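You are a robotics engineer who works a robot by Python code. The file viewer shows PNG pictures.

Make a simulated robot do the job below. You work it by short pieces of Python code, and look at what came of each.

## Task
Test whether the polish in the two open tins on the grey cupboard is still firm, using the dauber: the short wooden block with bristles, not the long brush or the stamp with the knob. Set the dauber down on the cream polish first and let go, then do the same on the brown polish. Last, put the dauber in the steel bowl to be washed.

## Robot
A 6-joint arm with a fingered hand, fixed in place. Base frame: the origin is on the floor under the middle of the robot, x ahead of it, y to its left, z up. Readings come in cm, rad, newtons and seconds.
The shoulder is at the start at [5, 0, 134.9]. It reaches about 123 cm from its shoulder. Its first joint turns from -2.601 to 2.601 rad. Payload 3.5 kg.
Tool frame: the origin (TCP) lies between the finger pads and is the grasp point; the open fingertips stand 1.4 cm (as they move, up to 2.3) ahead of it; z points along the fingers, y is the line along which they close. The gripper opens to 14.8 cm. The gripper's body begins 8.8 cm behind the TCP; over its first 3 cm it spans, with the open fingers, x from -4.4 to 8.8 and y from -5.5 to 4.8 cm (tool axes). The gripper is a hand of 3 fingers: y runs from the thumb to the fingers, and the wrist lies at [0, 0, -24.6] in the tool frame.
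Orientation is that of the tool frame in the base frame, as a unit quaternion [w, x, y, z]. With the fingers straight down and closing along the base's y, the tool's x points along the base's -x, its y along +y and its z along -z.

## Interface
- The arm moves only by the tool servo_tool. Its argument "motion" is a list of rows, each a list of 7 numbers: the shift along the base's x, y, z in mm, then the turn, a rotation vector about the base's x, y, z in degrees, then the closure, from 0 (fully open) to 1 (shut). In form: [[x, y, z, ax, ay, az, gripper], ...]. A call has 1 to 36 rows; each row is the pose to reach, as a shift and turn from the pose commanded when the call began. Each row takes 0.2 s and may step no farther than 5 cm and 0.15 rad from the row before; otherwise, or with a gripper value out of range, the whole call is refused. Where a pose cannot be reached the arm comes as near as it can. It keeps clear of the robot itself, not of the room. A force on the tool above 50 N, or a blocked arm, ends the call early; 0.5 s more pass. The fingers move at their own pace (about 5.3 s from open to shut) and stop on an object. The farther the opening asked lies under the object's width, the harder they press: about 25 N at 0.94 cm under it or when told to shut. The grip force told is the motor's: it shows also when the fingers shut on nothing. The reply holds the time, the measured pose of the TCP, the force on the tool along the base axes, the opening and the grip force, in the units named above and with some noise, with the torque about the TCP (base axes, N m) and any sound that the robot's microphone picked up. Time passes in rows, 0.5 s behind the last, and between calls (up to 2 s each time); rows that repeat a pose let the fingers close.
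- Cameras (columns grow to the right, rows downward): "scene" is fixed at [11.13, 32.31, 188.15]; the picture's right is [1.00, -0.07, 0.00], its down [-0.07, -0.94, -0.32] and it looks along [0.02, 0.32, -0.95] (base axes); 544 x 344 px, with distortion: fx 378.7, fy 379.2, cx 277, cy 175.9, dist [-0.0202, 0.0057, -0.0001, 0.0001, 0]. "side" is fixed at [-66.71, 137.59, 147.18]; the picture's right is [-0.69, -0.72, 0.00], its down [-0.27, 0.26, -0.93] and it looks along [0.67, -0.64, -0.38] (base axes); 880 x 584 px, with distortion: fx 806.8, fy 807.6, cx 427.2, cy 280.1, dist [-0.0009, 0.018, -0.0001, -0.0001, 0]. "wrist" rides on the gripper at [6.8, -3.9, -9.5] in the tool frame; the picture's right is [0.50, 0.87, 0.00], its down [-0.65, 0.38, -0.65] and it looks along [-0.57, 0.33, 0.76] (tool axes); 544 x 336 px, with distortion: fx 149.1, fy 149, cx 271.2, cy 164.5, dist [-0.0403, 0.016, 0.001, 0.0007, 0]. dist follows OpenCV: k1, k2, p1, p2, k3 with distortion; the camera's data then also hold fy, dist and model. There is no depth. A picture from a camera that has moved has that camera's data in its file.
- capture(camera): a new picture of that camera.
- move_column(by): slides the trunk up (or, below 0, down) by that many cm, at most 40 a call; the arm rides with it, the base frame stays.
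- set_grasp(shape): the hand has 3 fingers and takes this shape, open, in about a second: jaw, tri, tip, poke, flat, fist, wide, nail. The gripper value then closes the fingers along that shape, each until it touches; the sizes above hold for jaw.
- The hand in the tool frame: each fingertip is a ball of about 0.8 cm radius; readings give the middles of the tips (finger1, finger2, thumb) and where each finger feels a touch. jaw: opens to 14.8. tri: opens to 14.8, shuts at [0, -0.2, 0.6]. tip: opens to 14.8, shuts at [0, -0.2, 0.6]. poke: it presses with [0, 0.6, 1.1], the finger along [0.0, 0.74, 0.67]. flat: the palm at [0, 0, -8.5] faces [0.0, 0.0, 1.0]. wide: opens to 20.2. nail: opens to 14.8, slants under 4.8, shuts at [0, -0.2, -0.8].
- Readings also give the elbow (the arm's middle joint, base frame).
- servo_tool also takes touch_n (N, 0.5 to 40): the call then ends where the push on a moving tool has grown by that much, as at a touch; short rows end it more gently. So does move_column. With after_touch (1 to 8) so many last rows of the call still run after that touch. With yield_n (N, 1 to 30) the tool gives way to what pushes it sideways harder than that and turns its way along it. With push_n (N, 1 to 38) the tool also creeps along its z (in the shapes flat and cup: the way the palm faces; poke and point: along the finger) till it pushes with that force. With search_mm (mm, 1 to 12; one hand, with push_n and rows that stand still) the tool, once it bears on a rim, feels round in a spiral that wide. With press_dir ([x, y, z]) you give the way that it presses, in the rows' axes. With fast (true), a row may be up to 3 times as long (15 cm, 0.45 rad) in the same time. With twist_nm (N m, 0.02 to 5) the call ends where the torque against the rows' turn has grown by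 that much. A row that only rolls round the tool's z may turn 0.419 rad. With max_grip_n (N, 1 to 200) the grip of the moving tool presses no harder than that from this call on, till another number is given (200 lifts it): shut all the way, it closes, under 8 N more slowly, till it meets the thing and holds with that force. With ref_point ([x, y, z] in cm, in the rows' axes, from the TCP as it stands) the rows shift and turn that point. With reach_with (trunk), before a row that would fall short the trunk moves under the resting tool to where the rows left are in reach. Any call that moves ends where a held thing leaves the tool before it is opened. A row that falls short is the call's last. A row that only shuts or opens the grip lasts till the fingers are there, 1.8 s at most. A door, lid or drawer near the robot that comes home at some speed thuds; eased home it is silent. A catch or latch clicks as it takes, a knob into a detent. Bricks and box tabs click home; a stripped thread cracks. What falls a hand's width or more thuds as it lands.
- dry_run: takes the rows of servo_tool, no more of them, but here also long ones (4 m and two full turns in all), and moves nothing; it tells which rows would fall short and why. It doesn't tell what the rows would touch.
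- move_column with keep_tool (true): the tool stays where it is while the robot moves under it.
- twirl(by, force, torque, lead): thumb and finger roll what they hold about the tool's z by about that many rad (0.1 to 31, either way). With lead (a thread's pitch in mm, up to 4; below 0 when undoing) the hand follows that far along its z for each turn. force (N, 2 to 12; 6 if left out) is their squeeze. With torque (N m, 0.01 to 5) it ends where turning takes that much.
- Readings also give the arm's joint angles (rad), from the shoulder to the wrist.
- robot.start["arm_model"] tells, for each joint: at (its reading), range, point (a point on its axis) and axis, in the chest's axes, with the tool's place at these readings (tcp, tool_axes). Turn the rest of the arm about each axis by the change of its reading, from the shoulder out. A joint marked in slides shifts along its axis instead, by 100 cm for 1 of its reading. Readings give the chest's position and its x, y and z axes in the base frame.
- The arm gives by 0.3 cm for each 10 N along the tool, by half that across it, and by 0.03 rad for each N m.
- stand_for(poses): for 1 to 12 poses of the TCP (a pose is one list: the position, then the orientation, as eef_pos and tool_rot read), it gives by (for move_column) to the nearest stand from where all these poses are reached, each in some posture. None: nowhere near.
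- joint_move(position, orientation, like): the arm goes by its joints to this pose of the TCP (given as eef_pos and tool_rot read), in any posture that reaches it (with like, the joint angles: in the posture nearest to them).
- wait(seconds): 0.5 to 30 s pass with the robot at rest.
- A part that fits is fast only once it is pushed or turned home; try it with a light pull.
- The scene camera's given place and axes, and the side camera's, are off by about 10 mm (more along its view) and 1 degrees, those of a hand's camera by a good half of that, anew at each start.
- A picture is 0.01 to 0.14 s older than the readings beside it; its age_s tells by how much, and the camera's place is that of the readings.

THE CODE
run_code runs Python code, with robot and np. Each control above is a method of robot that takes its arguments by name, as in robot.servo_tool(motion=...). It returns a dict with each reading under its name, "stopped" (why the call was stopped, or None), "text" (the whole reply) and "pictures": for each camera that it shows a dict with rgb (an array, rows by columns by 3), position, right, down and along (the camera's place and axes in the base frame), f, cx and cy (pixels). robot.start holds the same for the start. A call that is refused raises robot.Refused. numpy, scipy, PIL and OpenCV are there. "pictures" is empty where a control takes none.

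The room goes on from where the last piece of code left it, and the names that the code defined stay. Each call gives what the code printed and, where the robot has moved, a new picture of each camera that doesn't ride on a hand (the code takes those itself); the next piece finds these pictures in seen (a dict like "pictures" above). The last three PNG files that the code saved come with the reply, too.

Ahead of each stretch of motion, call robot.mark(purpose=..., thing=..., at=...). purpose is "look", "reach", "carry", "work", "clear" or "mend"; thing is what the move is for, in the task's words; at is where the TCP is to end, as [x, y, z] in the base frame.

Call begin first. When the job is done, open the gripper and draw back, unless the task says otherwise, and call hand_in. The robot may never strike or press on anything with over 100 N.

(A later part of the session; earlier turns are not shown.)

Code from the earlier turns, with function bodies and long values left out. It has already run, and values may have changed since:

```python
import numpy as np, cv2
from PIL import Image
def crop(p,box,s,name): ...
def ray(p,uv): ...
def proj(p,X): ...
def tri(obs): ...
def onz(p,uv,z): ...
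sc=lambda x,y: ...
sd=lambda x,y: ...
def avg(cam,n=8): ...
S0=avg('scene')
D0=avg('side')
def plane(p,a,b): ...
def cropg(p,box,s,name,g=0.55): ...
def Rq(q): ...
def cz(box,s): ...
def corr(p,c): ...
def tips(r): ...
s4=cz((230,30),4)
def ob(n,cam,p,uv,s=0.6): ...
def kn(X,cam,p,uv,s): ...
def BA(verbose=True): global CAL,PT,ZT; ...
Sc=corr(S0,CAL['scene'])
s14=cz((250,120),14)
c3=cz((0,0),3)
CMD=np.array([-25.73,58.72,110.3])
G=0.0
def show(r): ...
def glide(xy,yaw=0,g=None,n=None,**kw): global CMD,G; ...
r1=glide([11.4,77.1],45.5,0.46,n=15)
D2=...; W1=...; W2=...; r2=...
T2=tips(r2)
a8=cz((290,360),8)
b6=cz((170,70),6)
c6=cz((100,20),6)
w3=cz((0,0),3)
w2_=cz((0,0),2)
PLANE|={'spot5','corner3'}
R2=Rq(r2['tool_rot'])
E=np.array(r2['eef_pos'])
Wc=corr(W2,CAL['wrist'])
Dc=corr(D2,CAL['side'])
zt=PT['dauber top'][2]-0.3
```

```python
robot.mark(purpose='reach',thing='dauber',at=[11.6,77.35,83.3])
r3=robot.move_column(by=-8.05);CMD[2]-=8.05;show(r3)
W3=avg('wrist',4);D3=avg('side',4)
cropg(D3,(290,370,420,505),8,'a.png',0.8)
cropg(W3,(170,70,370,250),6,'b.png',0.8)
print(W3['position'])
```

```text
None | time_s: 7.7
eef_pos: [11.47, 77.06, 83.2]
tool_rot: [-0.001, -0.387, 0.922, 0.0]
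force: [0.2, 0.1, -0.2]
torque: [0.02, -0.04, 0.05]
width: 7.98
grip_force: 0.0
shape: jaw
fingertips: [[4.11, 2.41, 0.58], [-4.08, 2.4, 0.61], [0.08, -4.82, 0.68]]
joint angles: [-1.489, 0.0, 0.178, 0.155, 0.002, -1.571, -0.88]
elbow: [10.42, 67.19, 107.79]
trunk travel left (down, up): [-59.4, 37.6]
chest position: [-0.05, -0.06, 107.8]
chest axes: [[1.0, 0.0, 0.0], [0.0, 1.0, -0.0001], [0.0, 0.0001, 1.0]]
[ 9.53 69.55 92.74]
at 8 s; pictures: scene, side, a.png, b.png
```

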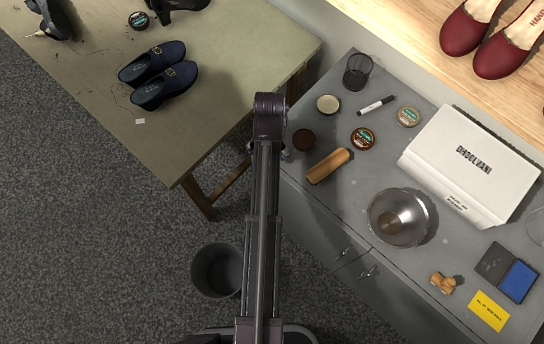

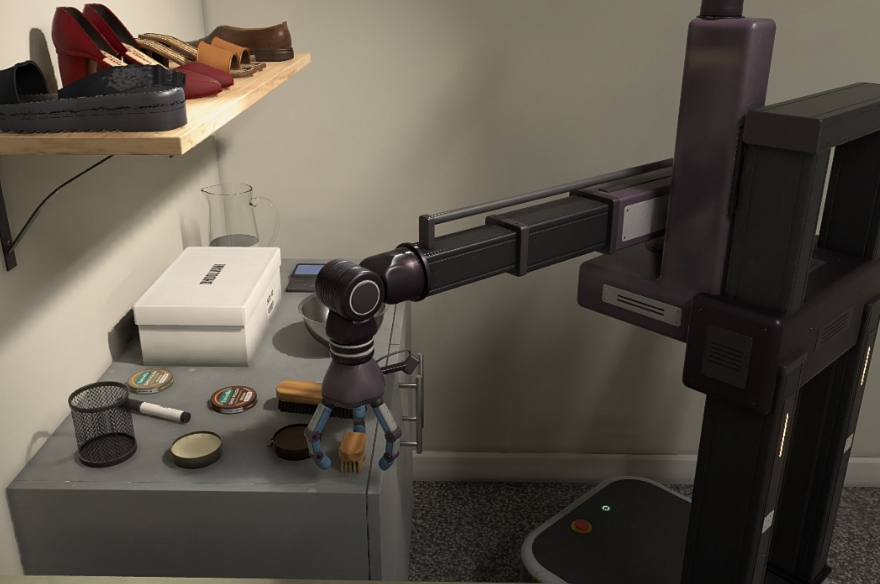

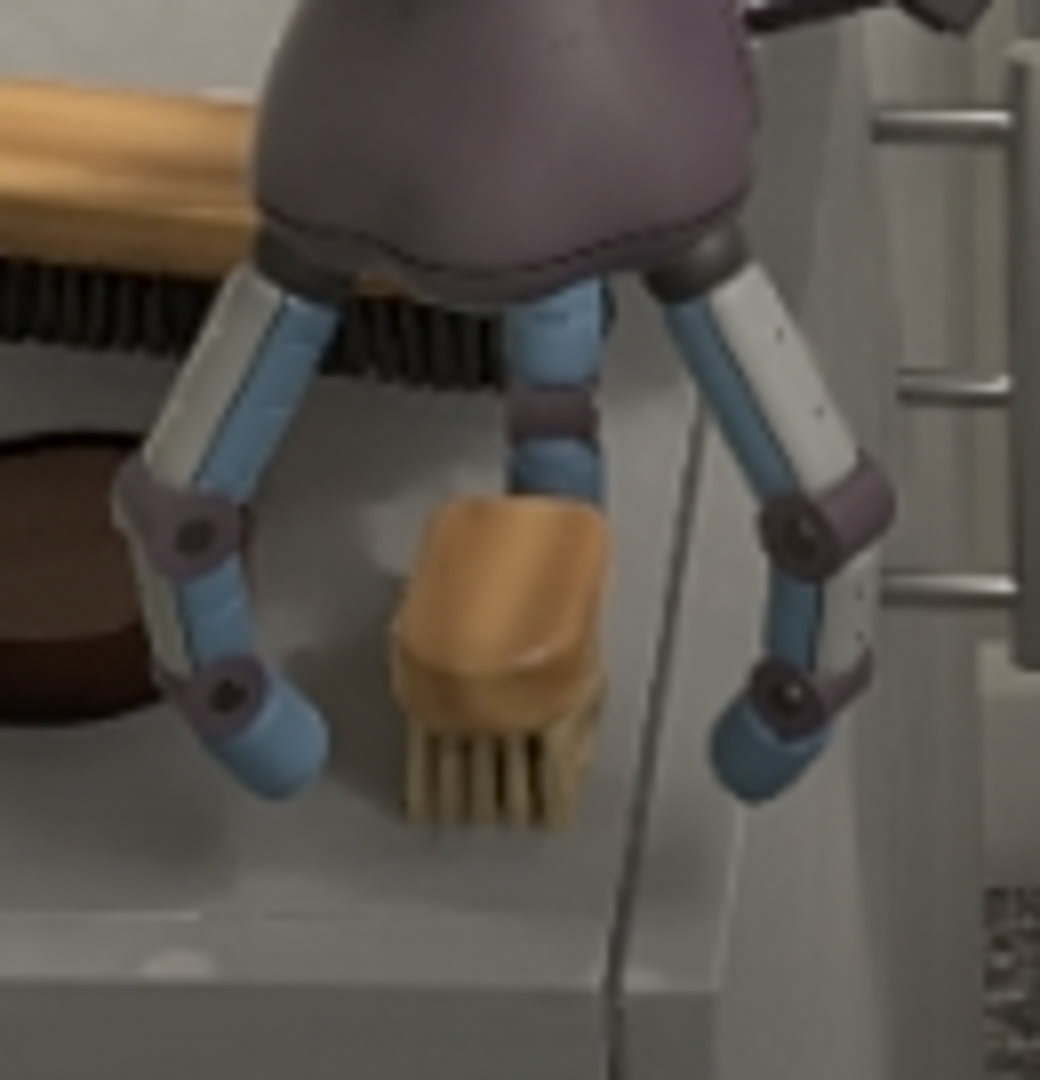

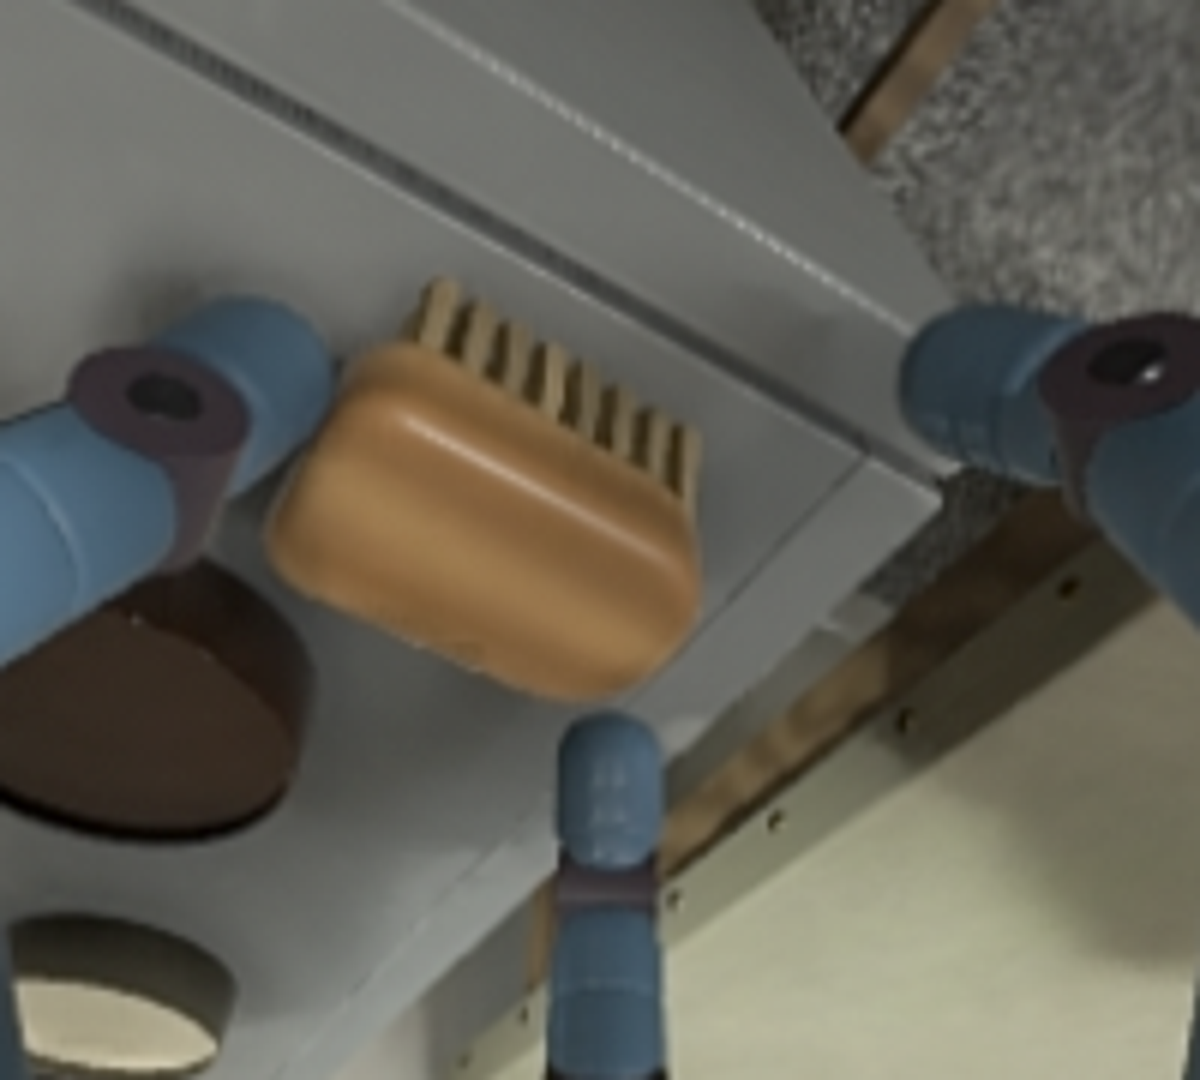

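```python
a8b=cz((290,370),8)
T3=tips(r3)
for X,uv in zip(T3[:2],[(764,745),(276,744)]):kn(X,'side',D3,a8b(*uv),0.8)
ob('corner3','wrist',W3,b6(943,499),1.5)
BA(False);print(CAL,ZT)
R3=Rq(r3['tool_rot']);E=np.array([11.44,77.12,83.25])
Wc=corr(W3,CAL['wrist']);Dc=corr(D3,CAL['side']);zt=83.25
for uv in[(310,600),(530,692),(285,490),(345,385),(700,600),(650,672),(590,703),(410,422),(640,545)]:print(uv,((onz(Wc,b6(*uv),zt)-E)@R3).round(2))
for uv in[(435,277),(703,428)]:print('foot',uv,((onz(Wc,b6(*uv),ZT)-E)@R3).round(2))
for uv in[(440,352),(660,482)]:
    for z in(81.8,82.1):print('woodlow',z,uv,((onz(Wc,b6(*uv),z)-E)@R3).round(2))
for uv in[(435,520),(398,620),(609,525),(592,632),(525,496),(485,675)]:print(uv,((onz(Dc,a8b(*uv),zt)-E)@R3).round(2))
for uv in[(405,828),(575,828)]:print('foot',uv,((onz(Dc,a8b(*uv),ZT)-E)@R3).round(2))
Wn=robot.capture(camera='wrist')['pictures']['wrist'];Dn=avg('side',4)
cropg(Wn,(0,0,544,336),2,'a.png',0.8)
Image.fromarray(np.clip(np.abs(Dn['rgb'].astype(int)-D0['rgb'])*3,0,255).astype(np.uint8)).crop((0,230,440,520)).resize((1320,870)).save('b.png')
```

```text
{'scene': array([-0.53319917,  0.71014439, -0.33887982,  0.2720835 , -0.05393896,
       -1.09357444]), 'side': array([ 0.17234236, -0.86816723,  0.21131916,  0.52185006, -0.00959601,
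        0.08230622]), 'wrist': array([-0.05991763, -0.24228689,  0.70064751, -0.00414953, -0.05077958,
       -0.56966263])} 79.8395097794816
(310, 600) [-2.62 -3.25 -0.01]
(530, 692) [-2.74  0.15 -0.  ]
(285, 490) [-1.01 -4.09 -0.01]
(345, 385) [ 0.74 -3.95 -0.  ]
(700, 600) [0.07 1.26 0.  ]
(650, 672) [-1.47  1.44 -0.  ]
(590, 703) [-2.5   1.03 -0.  ]
(410, 422) [ 0.66 -3.14 -0.  ]
(640, 545) [0.46 0.07 0.  ]
foot (435, 277) [ 0.81 -3.48  3.41]
foot (703, 428) [0.68 1.18 3.41]
woodlow 81.8 (440, 352) [ 0.85 -3.09  1.45]
woodlow 82.1 (440, 352) [ 1.01 -3.11  1.15]
woodlow 81.8 (660, 482) [0.58 0.36 1.45]
woodlow 82.1 (660, 482) [0.75 0.23 1.15]
(435, 520) [-2.02 -3.75 -0.01]
(398, 620) [-2.32 -0.48 -0.  ]
(609, 525) [ 1.18 -3.62 -0.  ]
(592, 632) [ 1.18 -0.15  0.  ]
(525, 496) [-0.45 -4.58 -0.  ]
(485, 675) [-0.59  1.22 -0.  ]
foot (405, 828) [-2.18  0.93  3.41]
foot (575, 828) [0.86 0.9  3.41]
at 8 s; pictures: a.png, b.png
```

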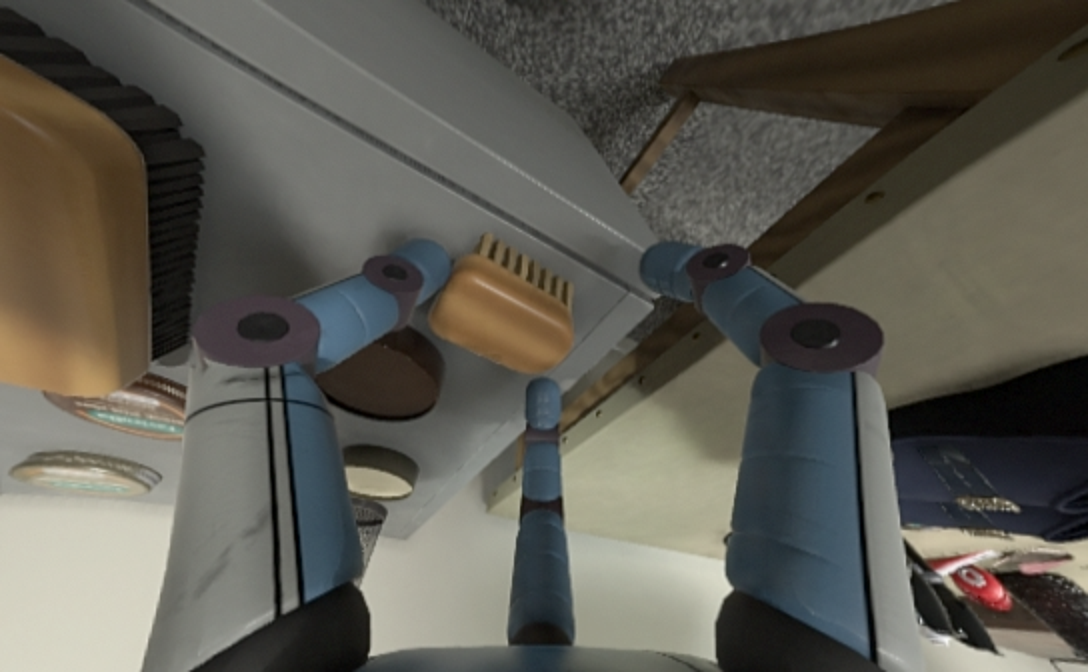

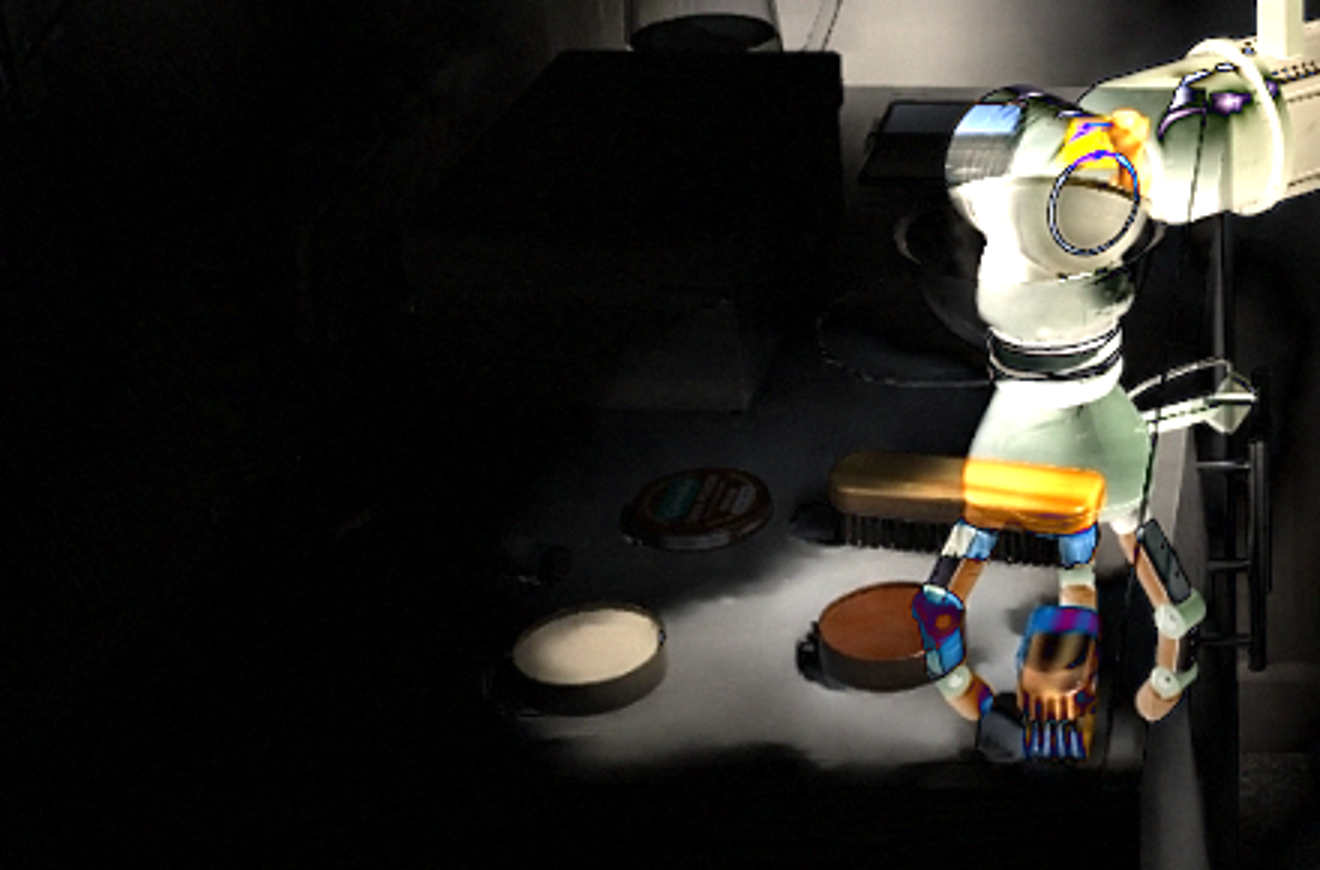

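```python
robot.mark(purpose='reach',thing='dauber',at=[13.34,76.15,83.25])
d=np.array([19.4,-9.5,0,0,0,-1.7])
rows=[[*map(float,d*s),g] for s,g in[(0.3,0.46),(0.75,0.49),(1,0.53),(1,1.0)]]
r4=robot.servo_tool(motion=rows,max_grip_n=8);show(r4);CMD+=d[:3]/10;G=1.0
W4=avg('wrist',4);D4=avg('side',4)
cropg(D4,(290,370,420,505),8,'a.png',0.8)
cropg(W4,(170,70,370,250),6,'b.png',0.8)
```

```text
None | time_s: 10.7
eef_pos: [13.3, 76.29, 83.35]
tool_rot: [-0.001, -0.373, 0.928, -0.001]
force: [0.3, 0.7, 0.1]
torque: [0.0, 0.01, 0.0]
width: 3.74
grip_force: 7.6
shape: jaw
fingertips: [[2.29, 1.19, 0.49], [-2.28, 1.17, 0.43], [0.0, -2.44, 0.53]]
touch: [[1.71, 1.25, 0.48], [-1.66, 1.16, 0.49], [0.05, -1.86, 0.49]]
joint angles: [-1.463, 0.0, 0.175, 0.152, 0.002, -1.573, -0.874]
elbow: [12.19, 66.28, 107.7]
joints allow a turn about the tool's z of: [3.84, -2.094]
trunk travel left (down, up): [-59.4, 37.6]
chest position: [-0.06, -0.05, 107.82]
chest axes: [[1.0, 0.0, 0.0001], [0.0, 1.0, -0.0002], [-0.0001, 0.0002, 1.0]]
at 11 s; pictures: scene, side, a.png, b.png
```

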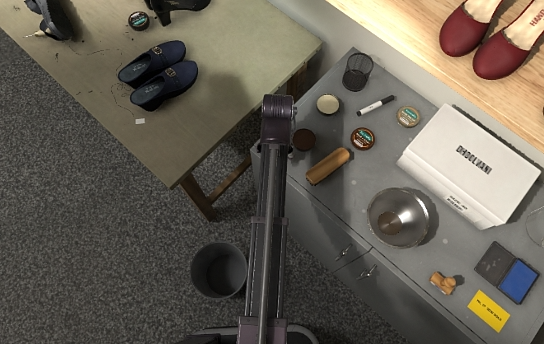

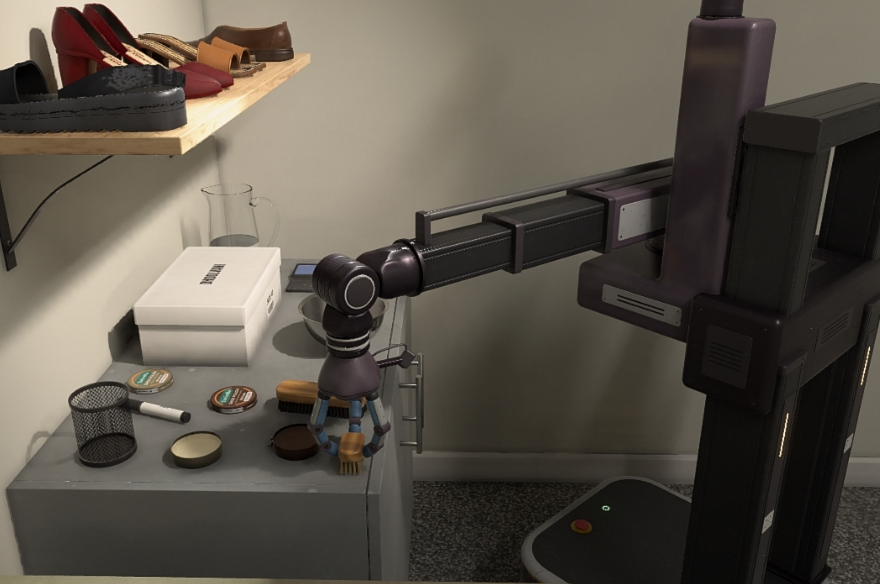

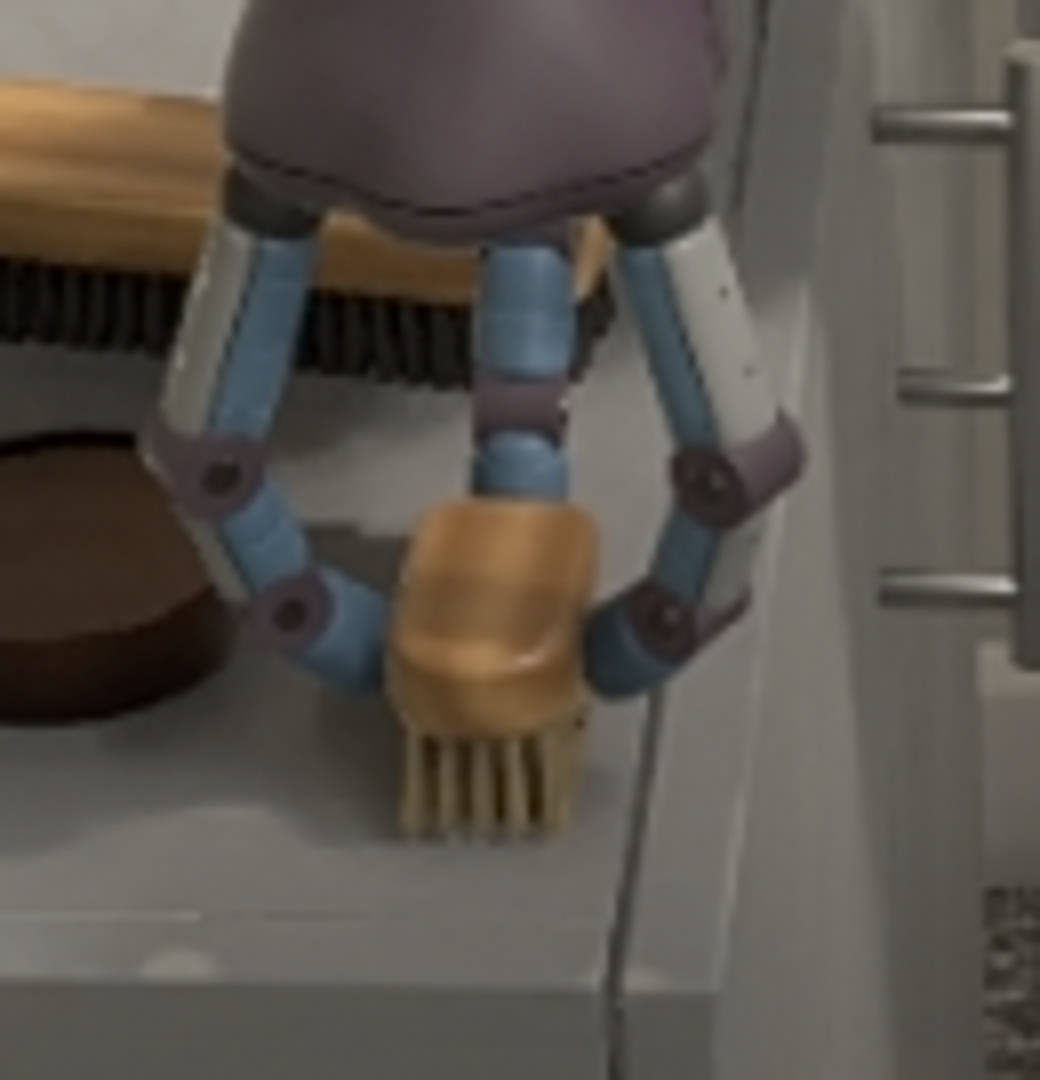

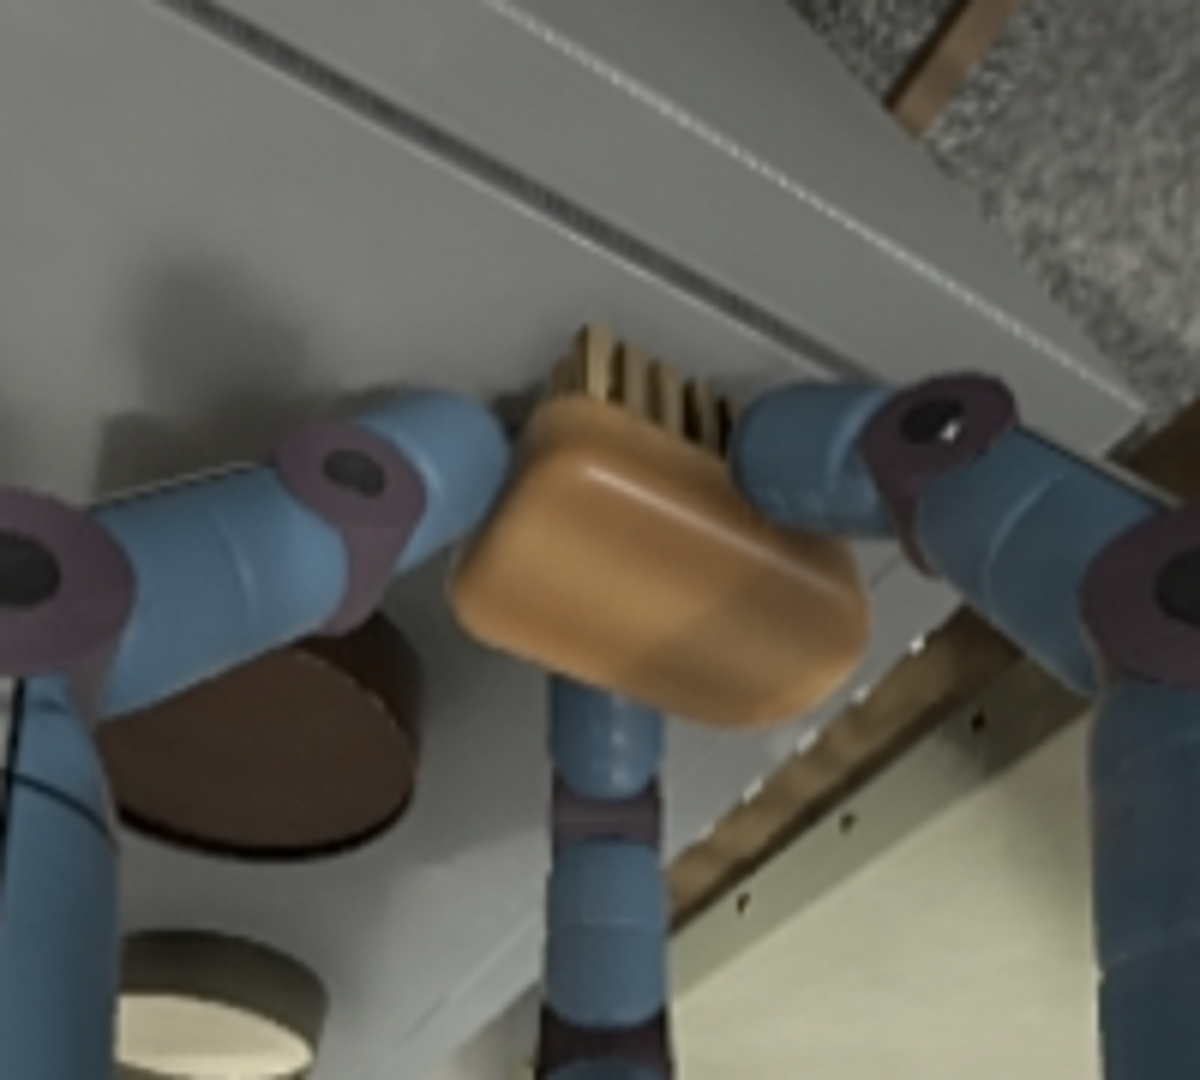

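```python
ey=Rq(r4['tool_rot'])[:,1]
tc=PT['cream']-0.9*ey;print(tc)
print(robot.dry_run(motion=[[float((tc[0]-CMD[0])*10),float((tc[1]-CMD[1])*10),0,0,0,0,1]])['text'])
robot.mark(purpose='carry',thing='dauber onto the cream polish',at=[float(tc[0]),float(tc[1]),85.0])
r5=robot.move_column(by=4.5);CMD[2]+=4.5;show(r5)
if not r5['stopped'] and r5['width']>3:
    r6=glide(tc,n=9);show(r6)
W6=avg('wrist',4);D6=avg('side',4)
cropg(D6,(130,345,260,480),8,'a.png',0.8)
cropg(W6,(170,70,370,250),6,'b.png',0.8)
```

```text
[31.08652901 91.17700326 81.65260299]
every row is in reach
fingertips at the last pose, as now bent (base frame): [[28.6, 90.5, 82.8], [31.9, 93.7, 82.8], [32.7, 89.5, 82.8]]
None | time_s: 11.8
eef_pos: [13.33, 76.19, 87.84]
tool_rot: [-0.001, -0.373, 0.928, -0.001]
force: [0.3, -0.1, -0.4]
torque: [-0.01, 0.0, 0.02]
width: 3.71
grip_force: 8.4
shape: jaw
fingertips: [[2.37, 1.25, 0.49], [-2.3, 1.33, 0.42], [0.0, -2.44, 0.53]]
touch: [[1.63, 1.33, 0.44], [-1.68, 1.33, 0.54], [-0.06, -1.83, 0.51]]
joint angles: [-1.463, 0.0, 0.175, 0.152, 0.002, -1.573, -0.873]
elbow: [12.31, 66.41, 112.7]
trunk travel left (down, up): [-63.9, 33.1]
chest position: [0.01, 0.01, 112.44]
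chest axes: [[1.0, 0.0, 0.0001], [0.0, 1.0, -0.0002], [-0.0001, 0.0002, 1.0]]
None | time_s: 14.0
eef_pos: [30.99, 91.31, 87.72]
tool_rot: [-0.002, -0.374, 0.928, -0.001]
force: [0.4, -0.5, -1.0]
torque: [0.01, 0.0, -0.01]
width: 3.67
grip_force: 7.8
shape: jaw
fingertips: [[2.37, 1.25, 0.49], [-2.23, 1.26, 0.53], [0.0, -2.44, 0.53]]
touch: [[1.67, 1.32, 0.51], [-1.76, 1.35, 0.56], [0.0, -1.81, 0.45]]
joint angles: [-1.293, 0.0, 0.265, 0.244, 0.002, -1.573, -1.044]
elbow: [28.35, 81.93, 112.11]
joints allow a turn about the tool's z of: [4.014, -1.92]
trunk travel left (down, up): [-63.9, 33.1]
chest position: [0.01, 0.01, 112.4]
chest axes: [[1.0, 0.0, 0.0001], [0.0, 1.0, -0.0003], [-0.0001, 0.0003, 1.0]]
at 14 s; pictures: scene, side, a.png, b.png
```

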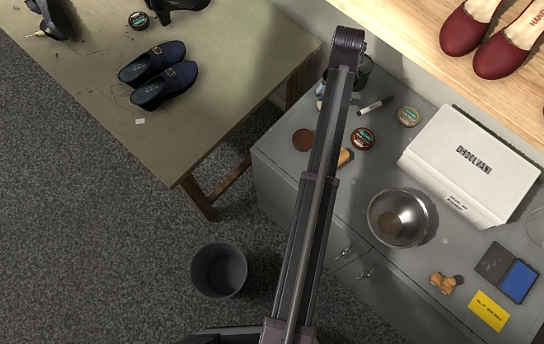

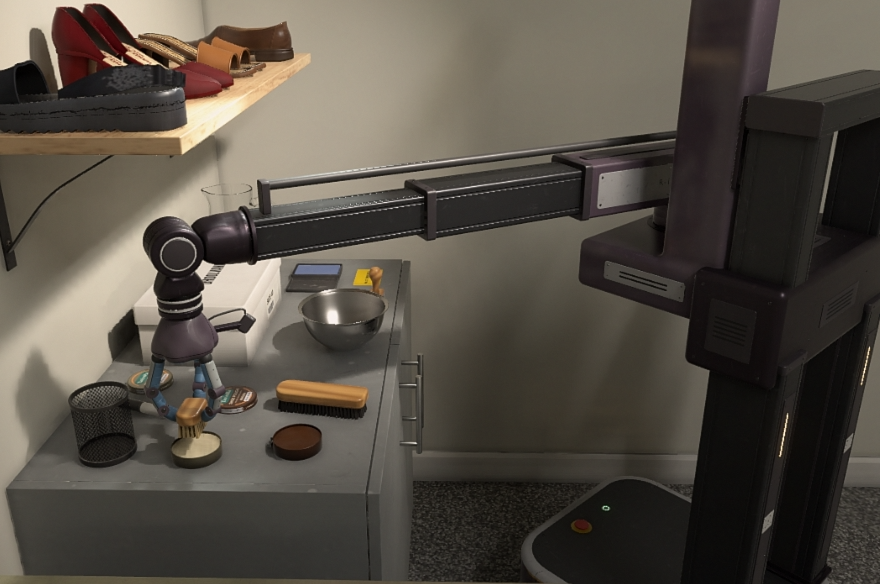

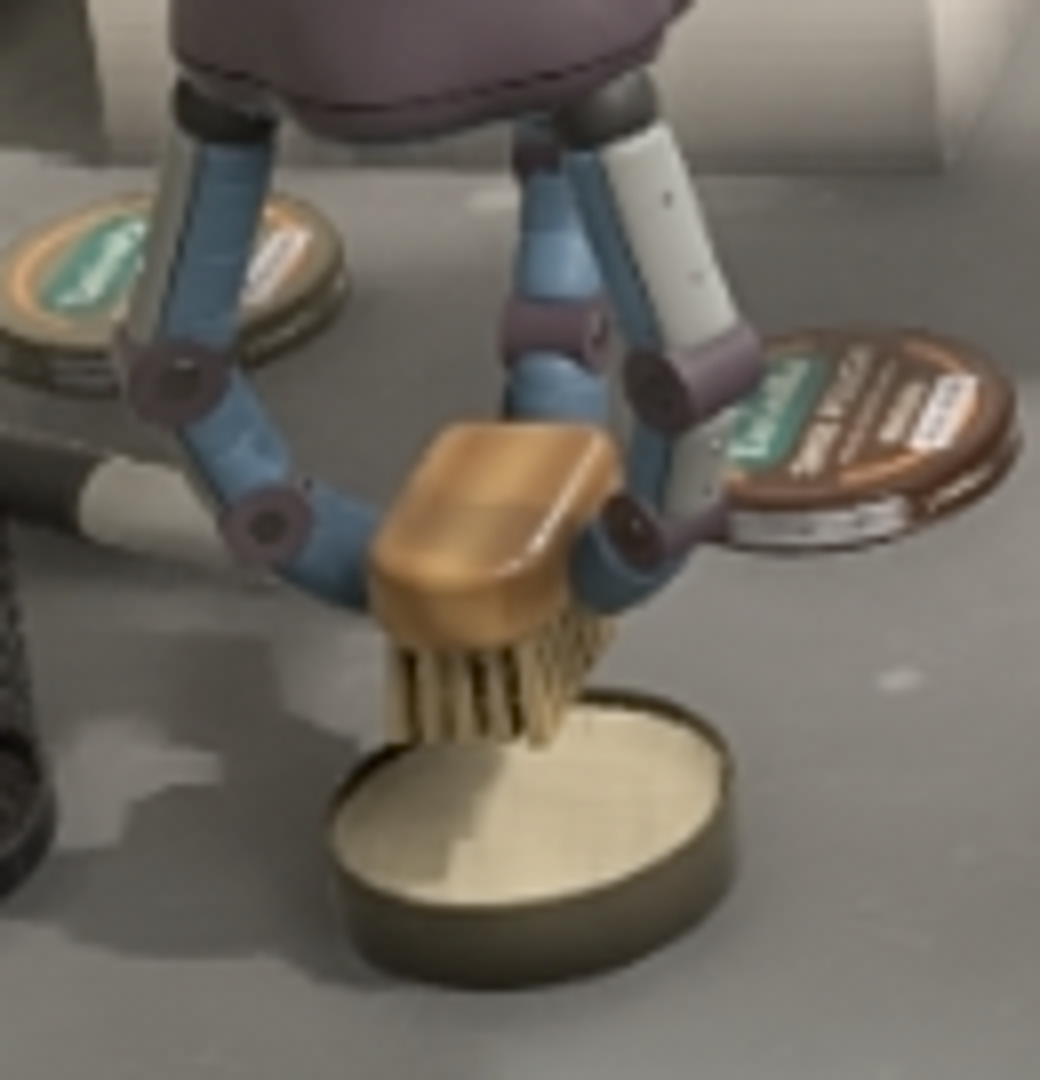

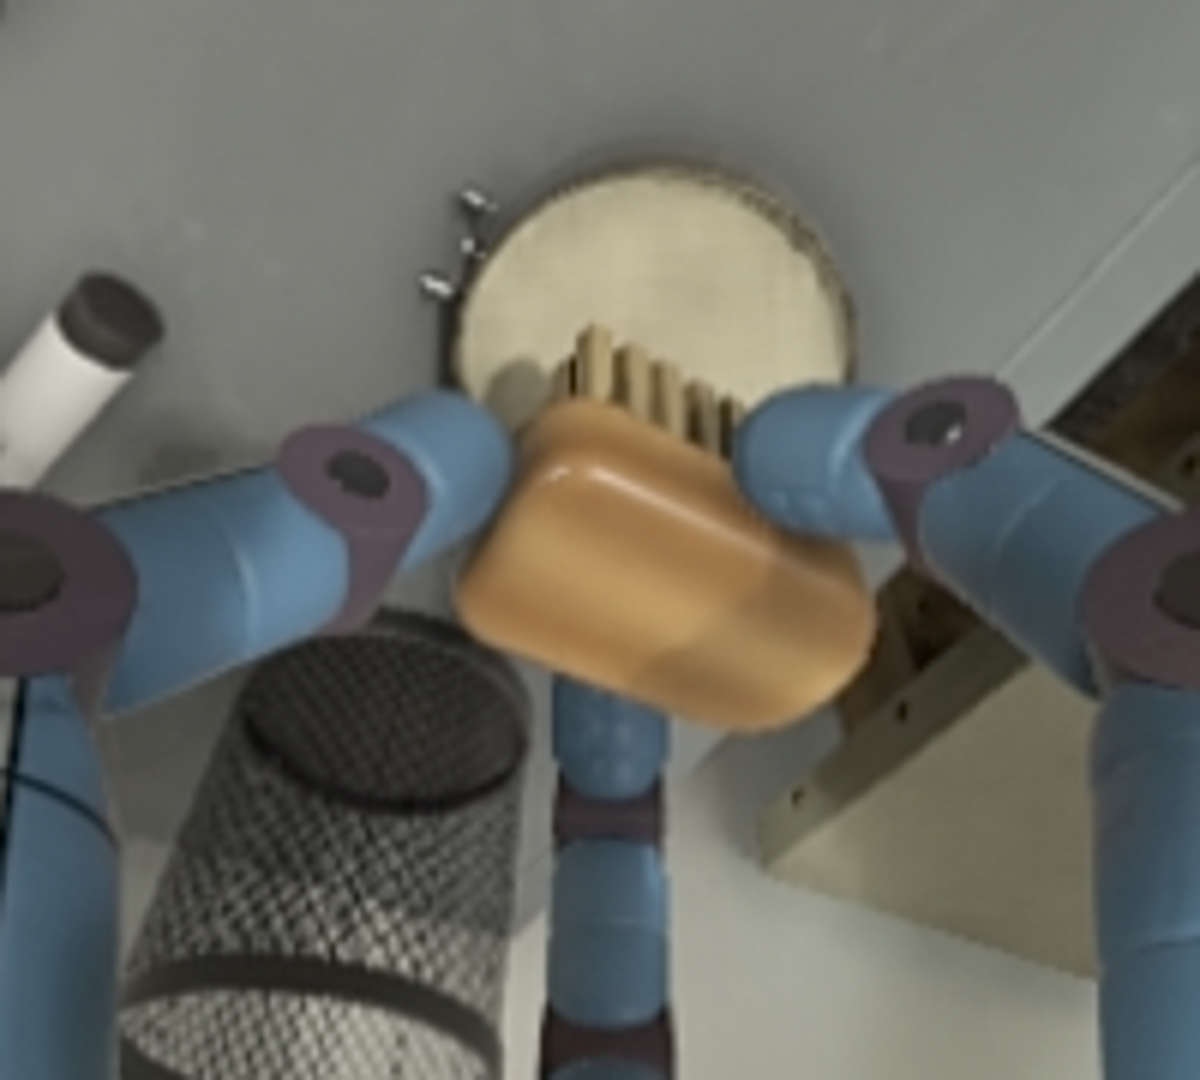

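```python
def circ(Q):
    Q=np.array(Q)[:,:2];s=np.linalg.lstsq(np.c_[2*Q,np.ones(len(Q))],(Q**2).sum(1),rcond=None)[0];return s[:2],np.sqrt(s[2]+s[0]**2+s[1]**2)
Wc=corr(W6,CAL['wrist']);Dc=corr(D6,CAL['side']);R6=Rq(r6['tool_rot']);E=W6['position']-R6@np.array([6.78,-3.9,-9.5]);print(E)
a8c=cz((130,345),8)
for z in(81.6,81.8,82.0):
    c,r=circ([onz(Wc,b6(*uv),z) for uv in[(453,365),(472,280),(530,208),(600,174),(670,163),(750,187),(815,245),(852,320),(853,370)]]);print(z,'wrist',c.round(2),round(r,2),((np.r_[c,z]-E)@R6).round(2))
    c,r=circ([onz(Dc,a8c(*uv),z) for uv in[(325,832),(350,778),(620,690),(700,712),(735,770),(700,833),(600,890),(480,908),(380,892)]]);print(z,'side',c.round(2),round(r,2),((np.r_[c,z]-E)@R6).round(2))
for uv in[(388,742),(548,748),(618,636)]:print('foot',((onz(Dc,a8c(*uv),E[2]-3.43)-E)@R6).round(2))
print('foot w',((onz(Wc,b6(590,322),E[2]-3.43)-E)@R6).round(2))
```

```text
[30.99281995 91.42957236 87.65848576]
81.6 wrist [30.46 92.12] 3.67 [-0.12  0.86  6.06]
81.6 side [30.7  91.68] 3.64 [0.02 0.39 6.06]
81.8 wrist [30.44 92.01] 3.63 [-0.03  0.8   5.86]
81.8 side [30.4  91.81] 3.63 [0.13 0.69 5.86]
82.0 wrist [30.42 91.9 ] 3.58 [0.06 0.74 5.66]
82.0 side [30.11 91.95] 3.62 [0.25 0.99 5.66]
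foot [-1.57  2.77  3.42]
foot [1.35 2.85 3.44]
foot [ 1.5  -0.91  3.44]
foot w [ 1.29 -1.19  3.44]
at 14 s; pictures: none, as the robot has not moved
```

```python
r7=robot.move_column(by=-2.9,touch_n=2);show(r7)
W7=avg('wrist',4);D7=avg('side',4)
cropg(D7,(130,345,260,480),8,'a.png',0.8)
cropg(W7,(170,70,370,250),6,'b.png',0.8)
print(W7['position'])
```

```text
None | time_s: 16.5
eef_pos: [31.09, 91.39, 84.92]
tool_rot: [-0.001, -0.373, 0.928, 0.0]
force: [0.3, -0.5, 0.3]
torque: [-0.04, 0.02, 0.01]
width: 3.67
grip_force: 8.1
shape: jaw
fingertips: [[2.25, 1.22, 0.53], [-2.23, 1.26, 0.53], [0.0, -2.44, 0.53]]
touch: [[1.66, 1.29, 0.47], [-1.75, 1.23, 0.5], [-0.04, -1.78, 0.49]]
joint angles: [-1.293, 0.0, 0.265, 0.244, 0.002, -1.573, -1.044]
elbow: [28.54, 81.69, 109.83]
trunk travel left (down, up): [-61.0, 36.0]
chest position: [0.1, 0.06, 109.52]
chest axes: [[1.0, 0.0, 0.0], [0.0, 1.0, -0.0003], [0.0, 0.0003, 1.0]]
[28.9  83.82 94.41]
at 17 s; pictures: scene, side, a.png, b.png
```

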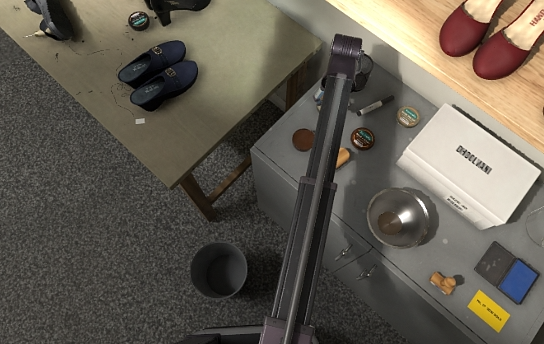

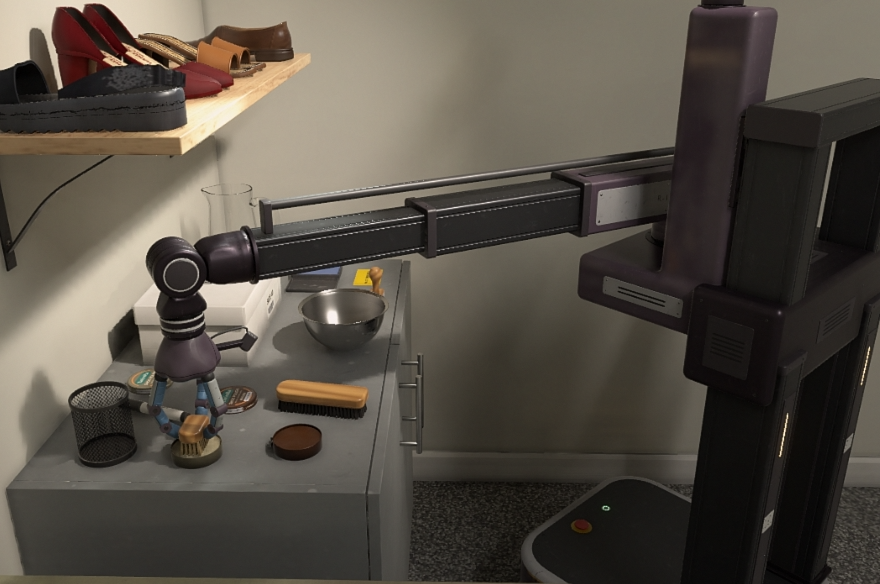

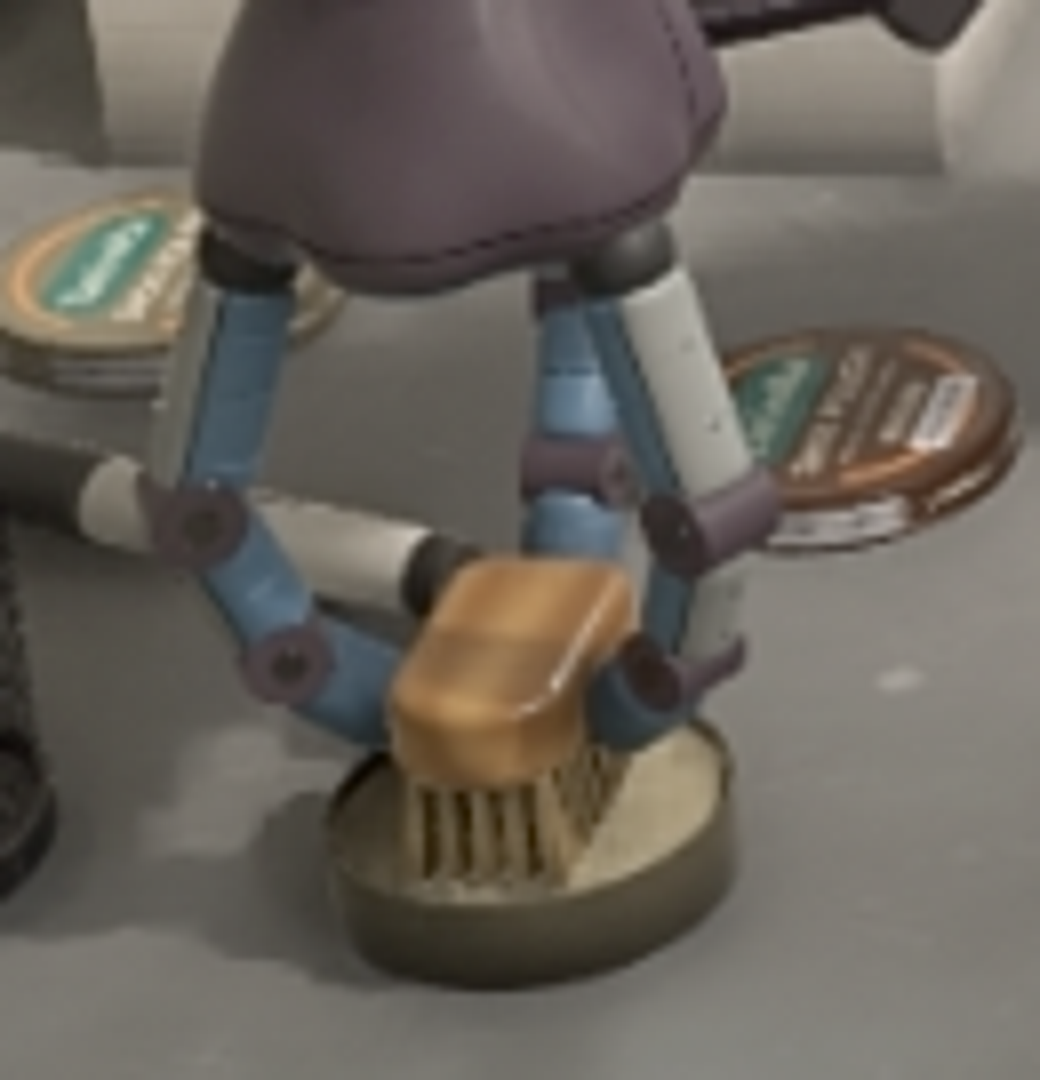

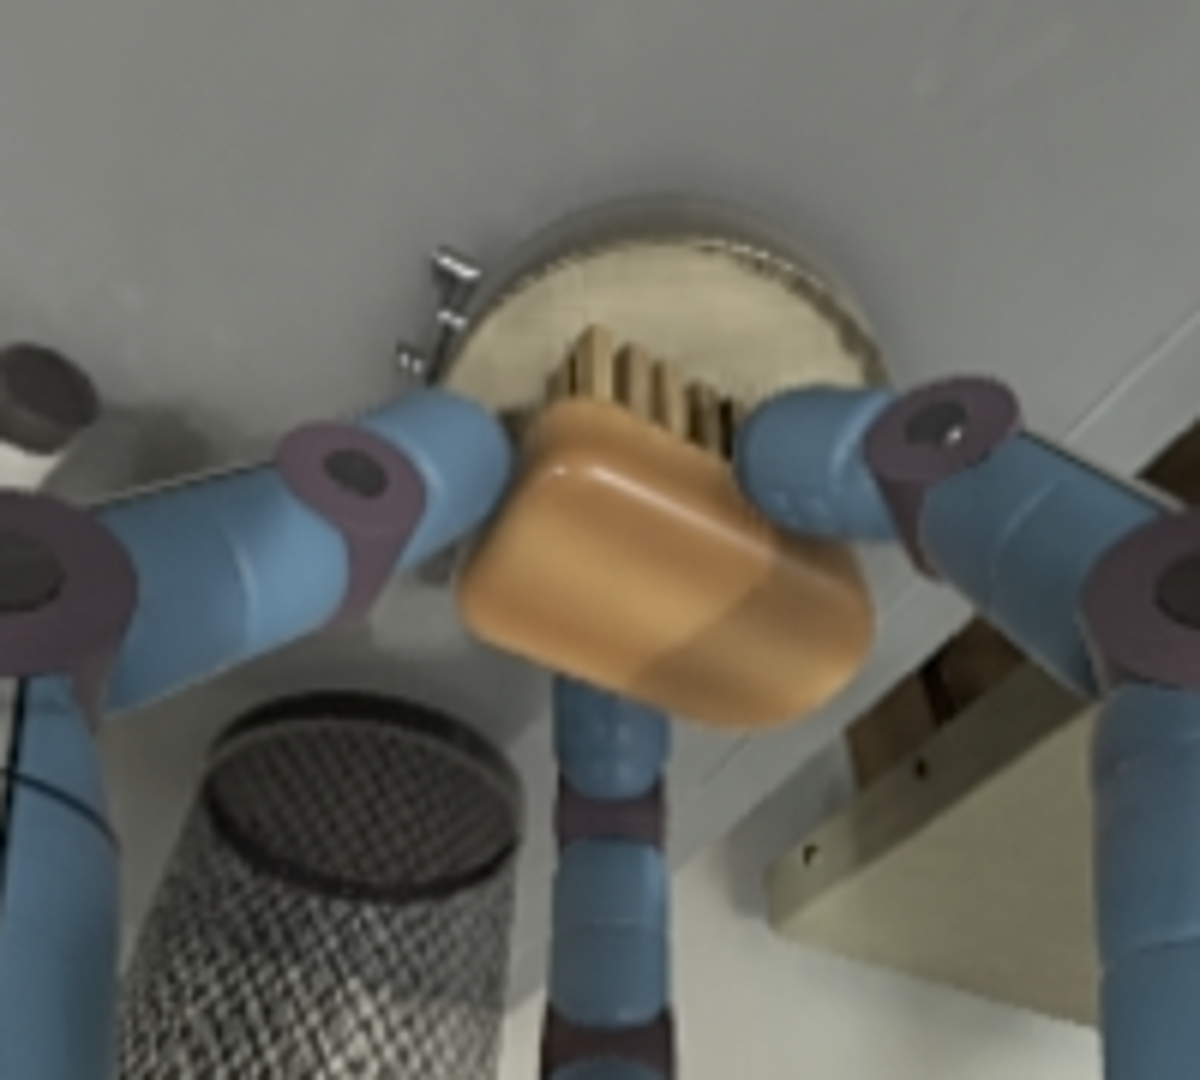

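```python
try:
    r8=robot.move_column(by=-0.5,touch_n=2);show(r8)
except robot.Refused as e:
    print('refused',e)
W8=avg('wrist',4);D8=avg('side',4)
cropg(D8,(130,345,260,480),8,'a.png',0.8)
cropg(W8,(170,70,370,250),6,'b.png',0.8)
print(W8['position'])
```

```text
the force on the tool changed by as much as was asked; the commanded pose is now the measured one | time_s: 17.6
eef_pos: [31.09, 91.42, 84.66]
tool_rot: [-0.001, -0.373, 0.928, 0.001]
force: [0.4, -0.9, -1.0]
torque: [-0.02, -0.02, -0.02]
width: 3.78
grip_force: 8.6
shape: jaw
fingertips: [[2.25, 1.22, 0.53], [-2.24, 1.33, 0.57], [0.0, -2.44, 0.53]]
touch: [[1.74, 1.26, 0.47], [-1.75, 1.37, 0.54], [0.04, -1.8, 0.51]]
joint angles: [-1.292, 0.0, 0.265, 0.244, 0.002, -1.571, -1.044]
elbow: [28.33, 81.68, 109.39]
trunk travel left (down, up): [-60.8, 36.2]
chest position: [-0.08, 0.03, 109.29]
chest axes: [[1.0, 0.0, 0.0], [0.0, 1.0, -0.0003], [0.0, 0.0003, 1.0]]
stopped: the force on the tool changed by as much as was asked; the commanded pose is now the measured one
[28.89 83.88 94.19]
at 18 s; pictures: scene, side, a.png, b.png
```

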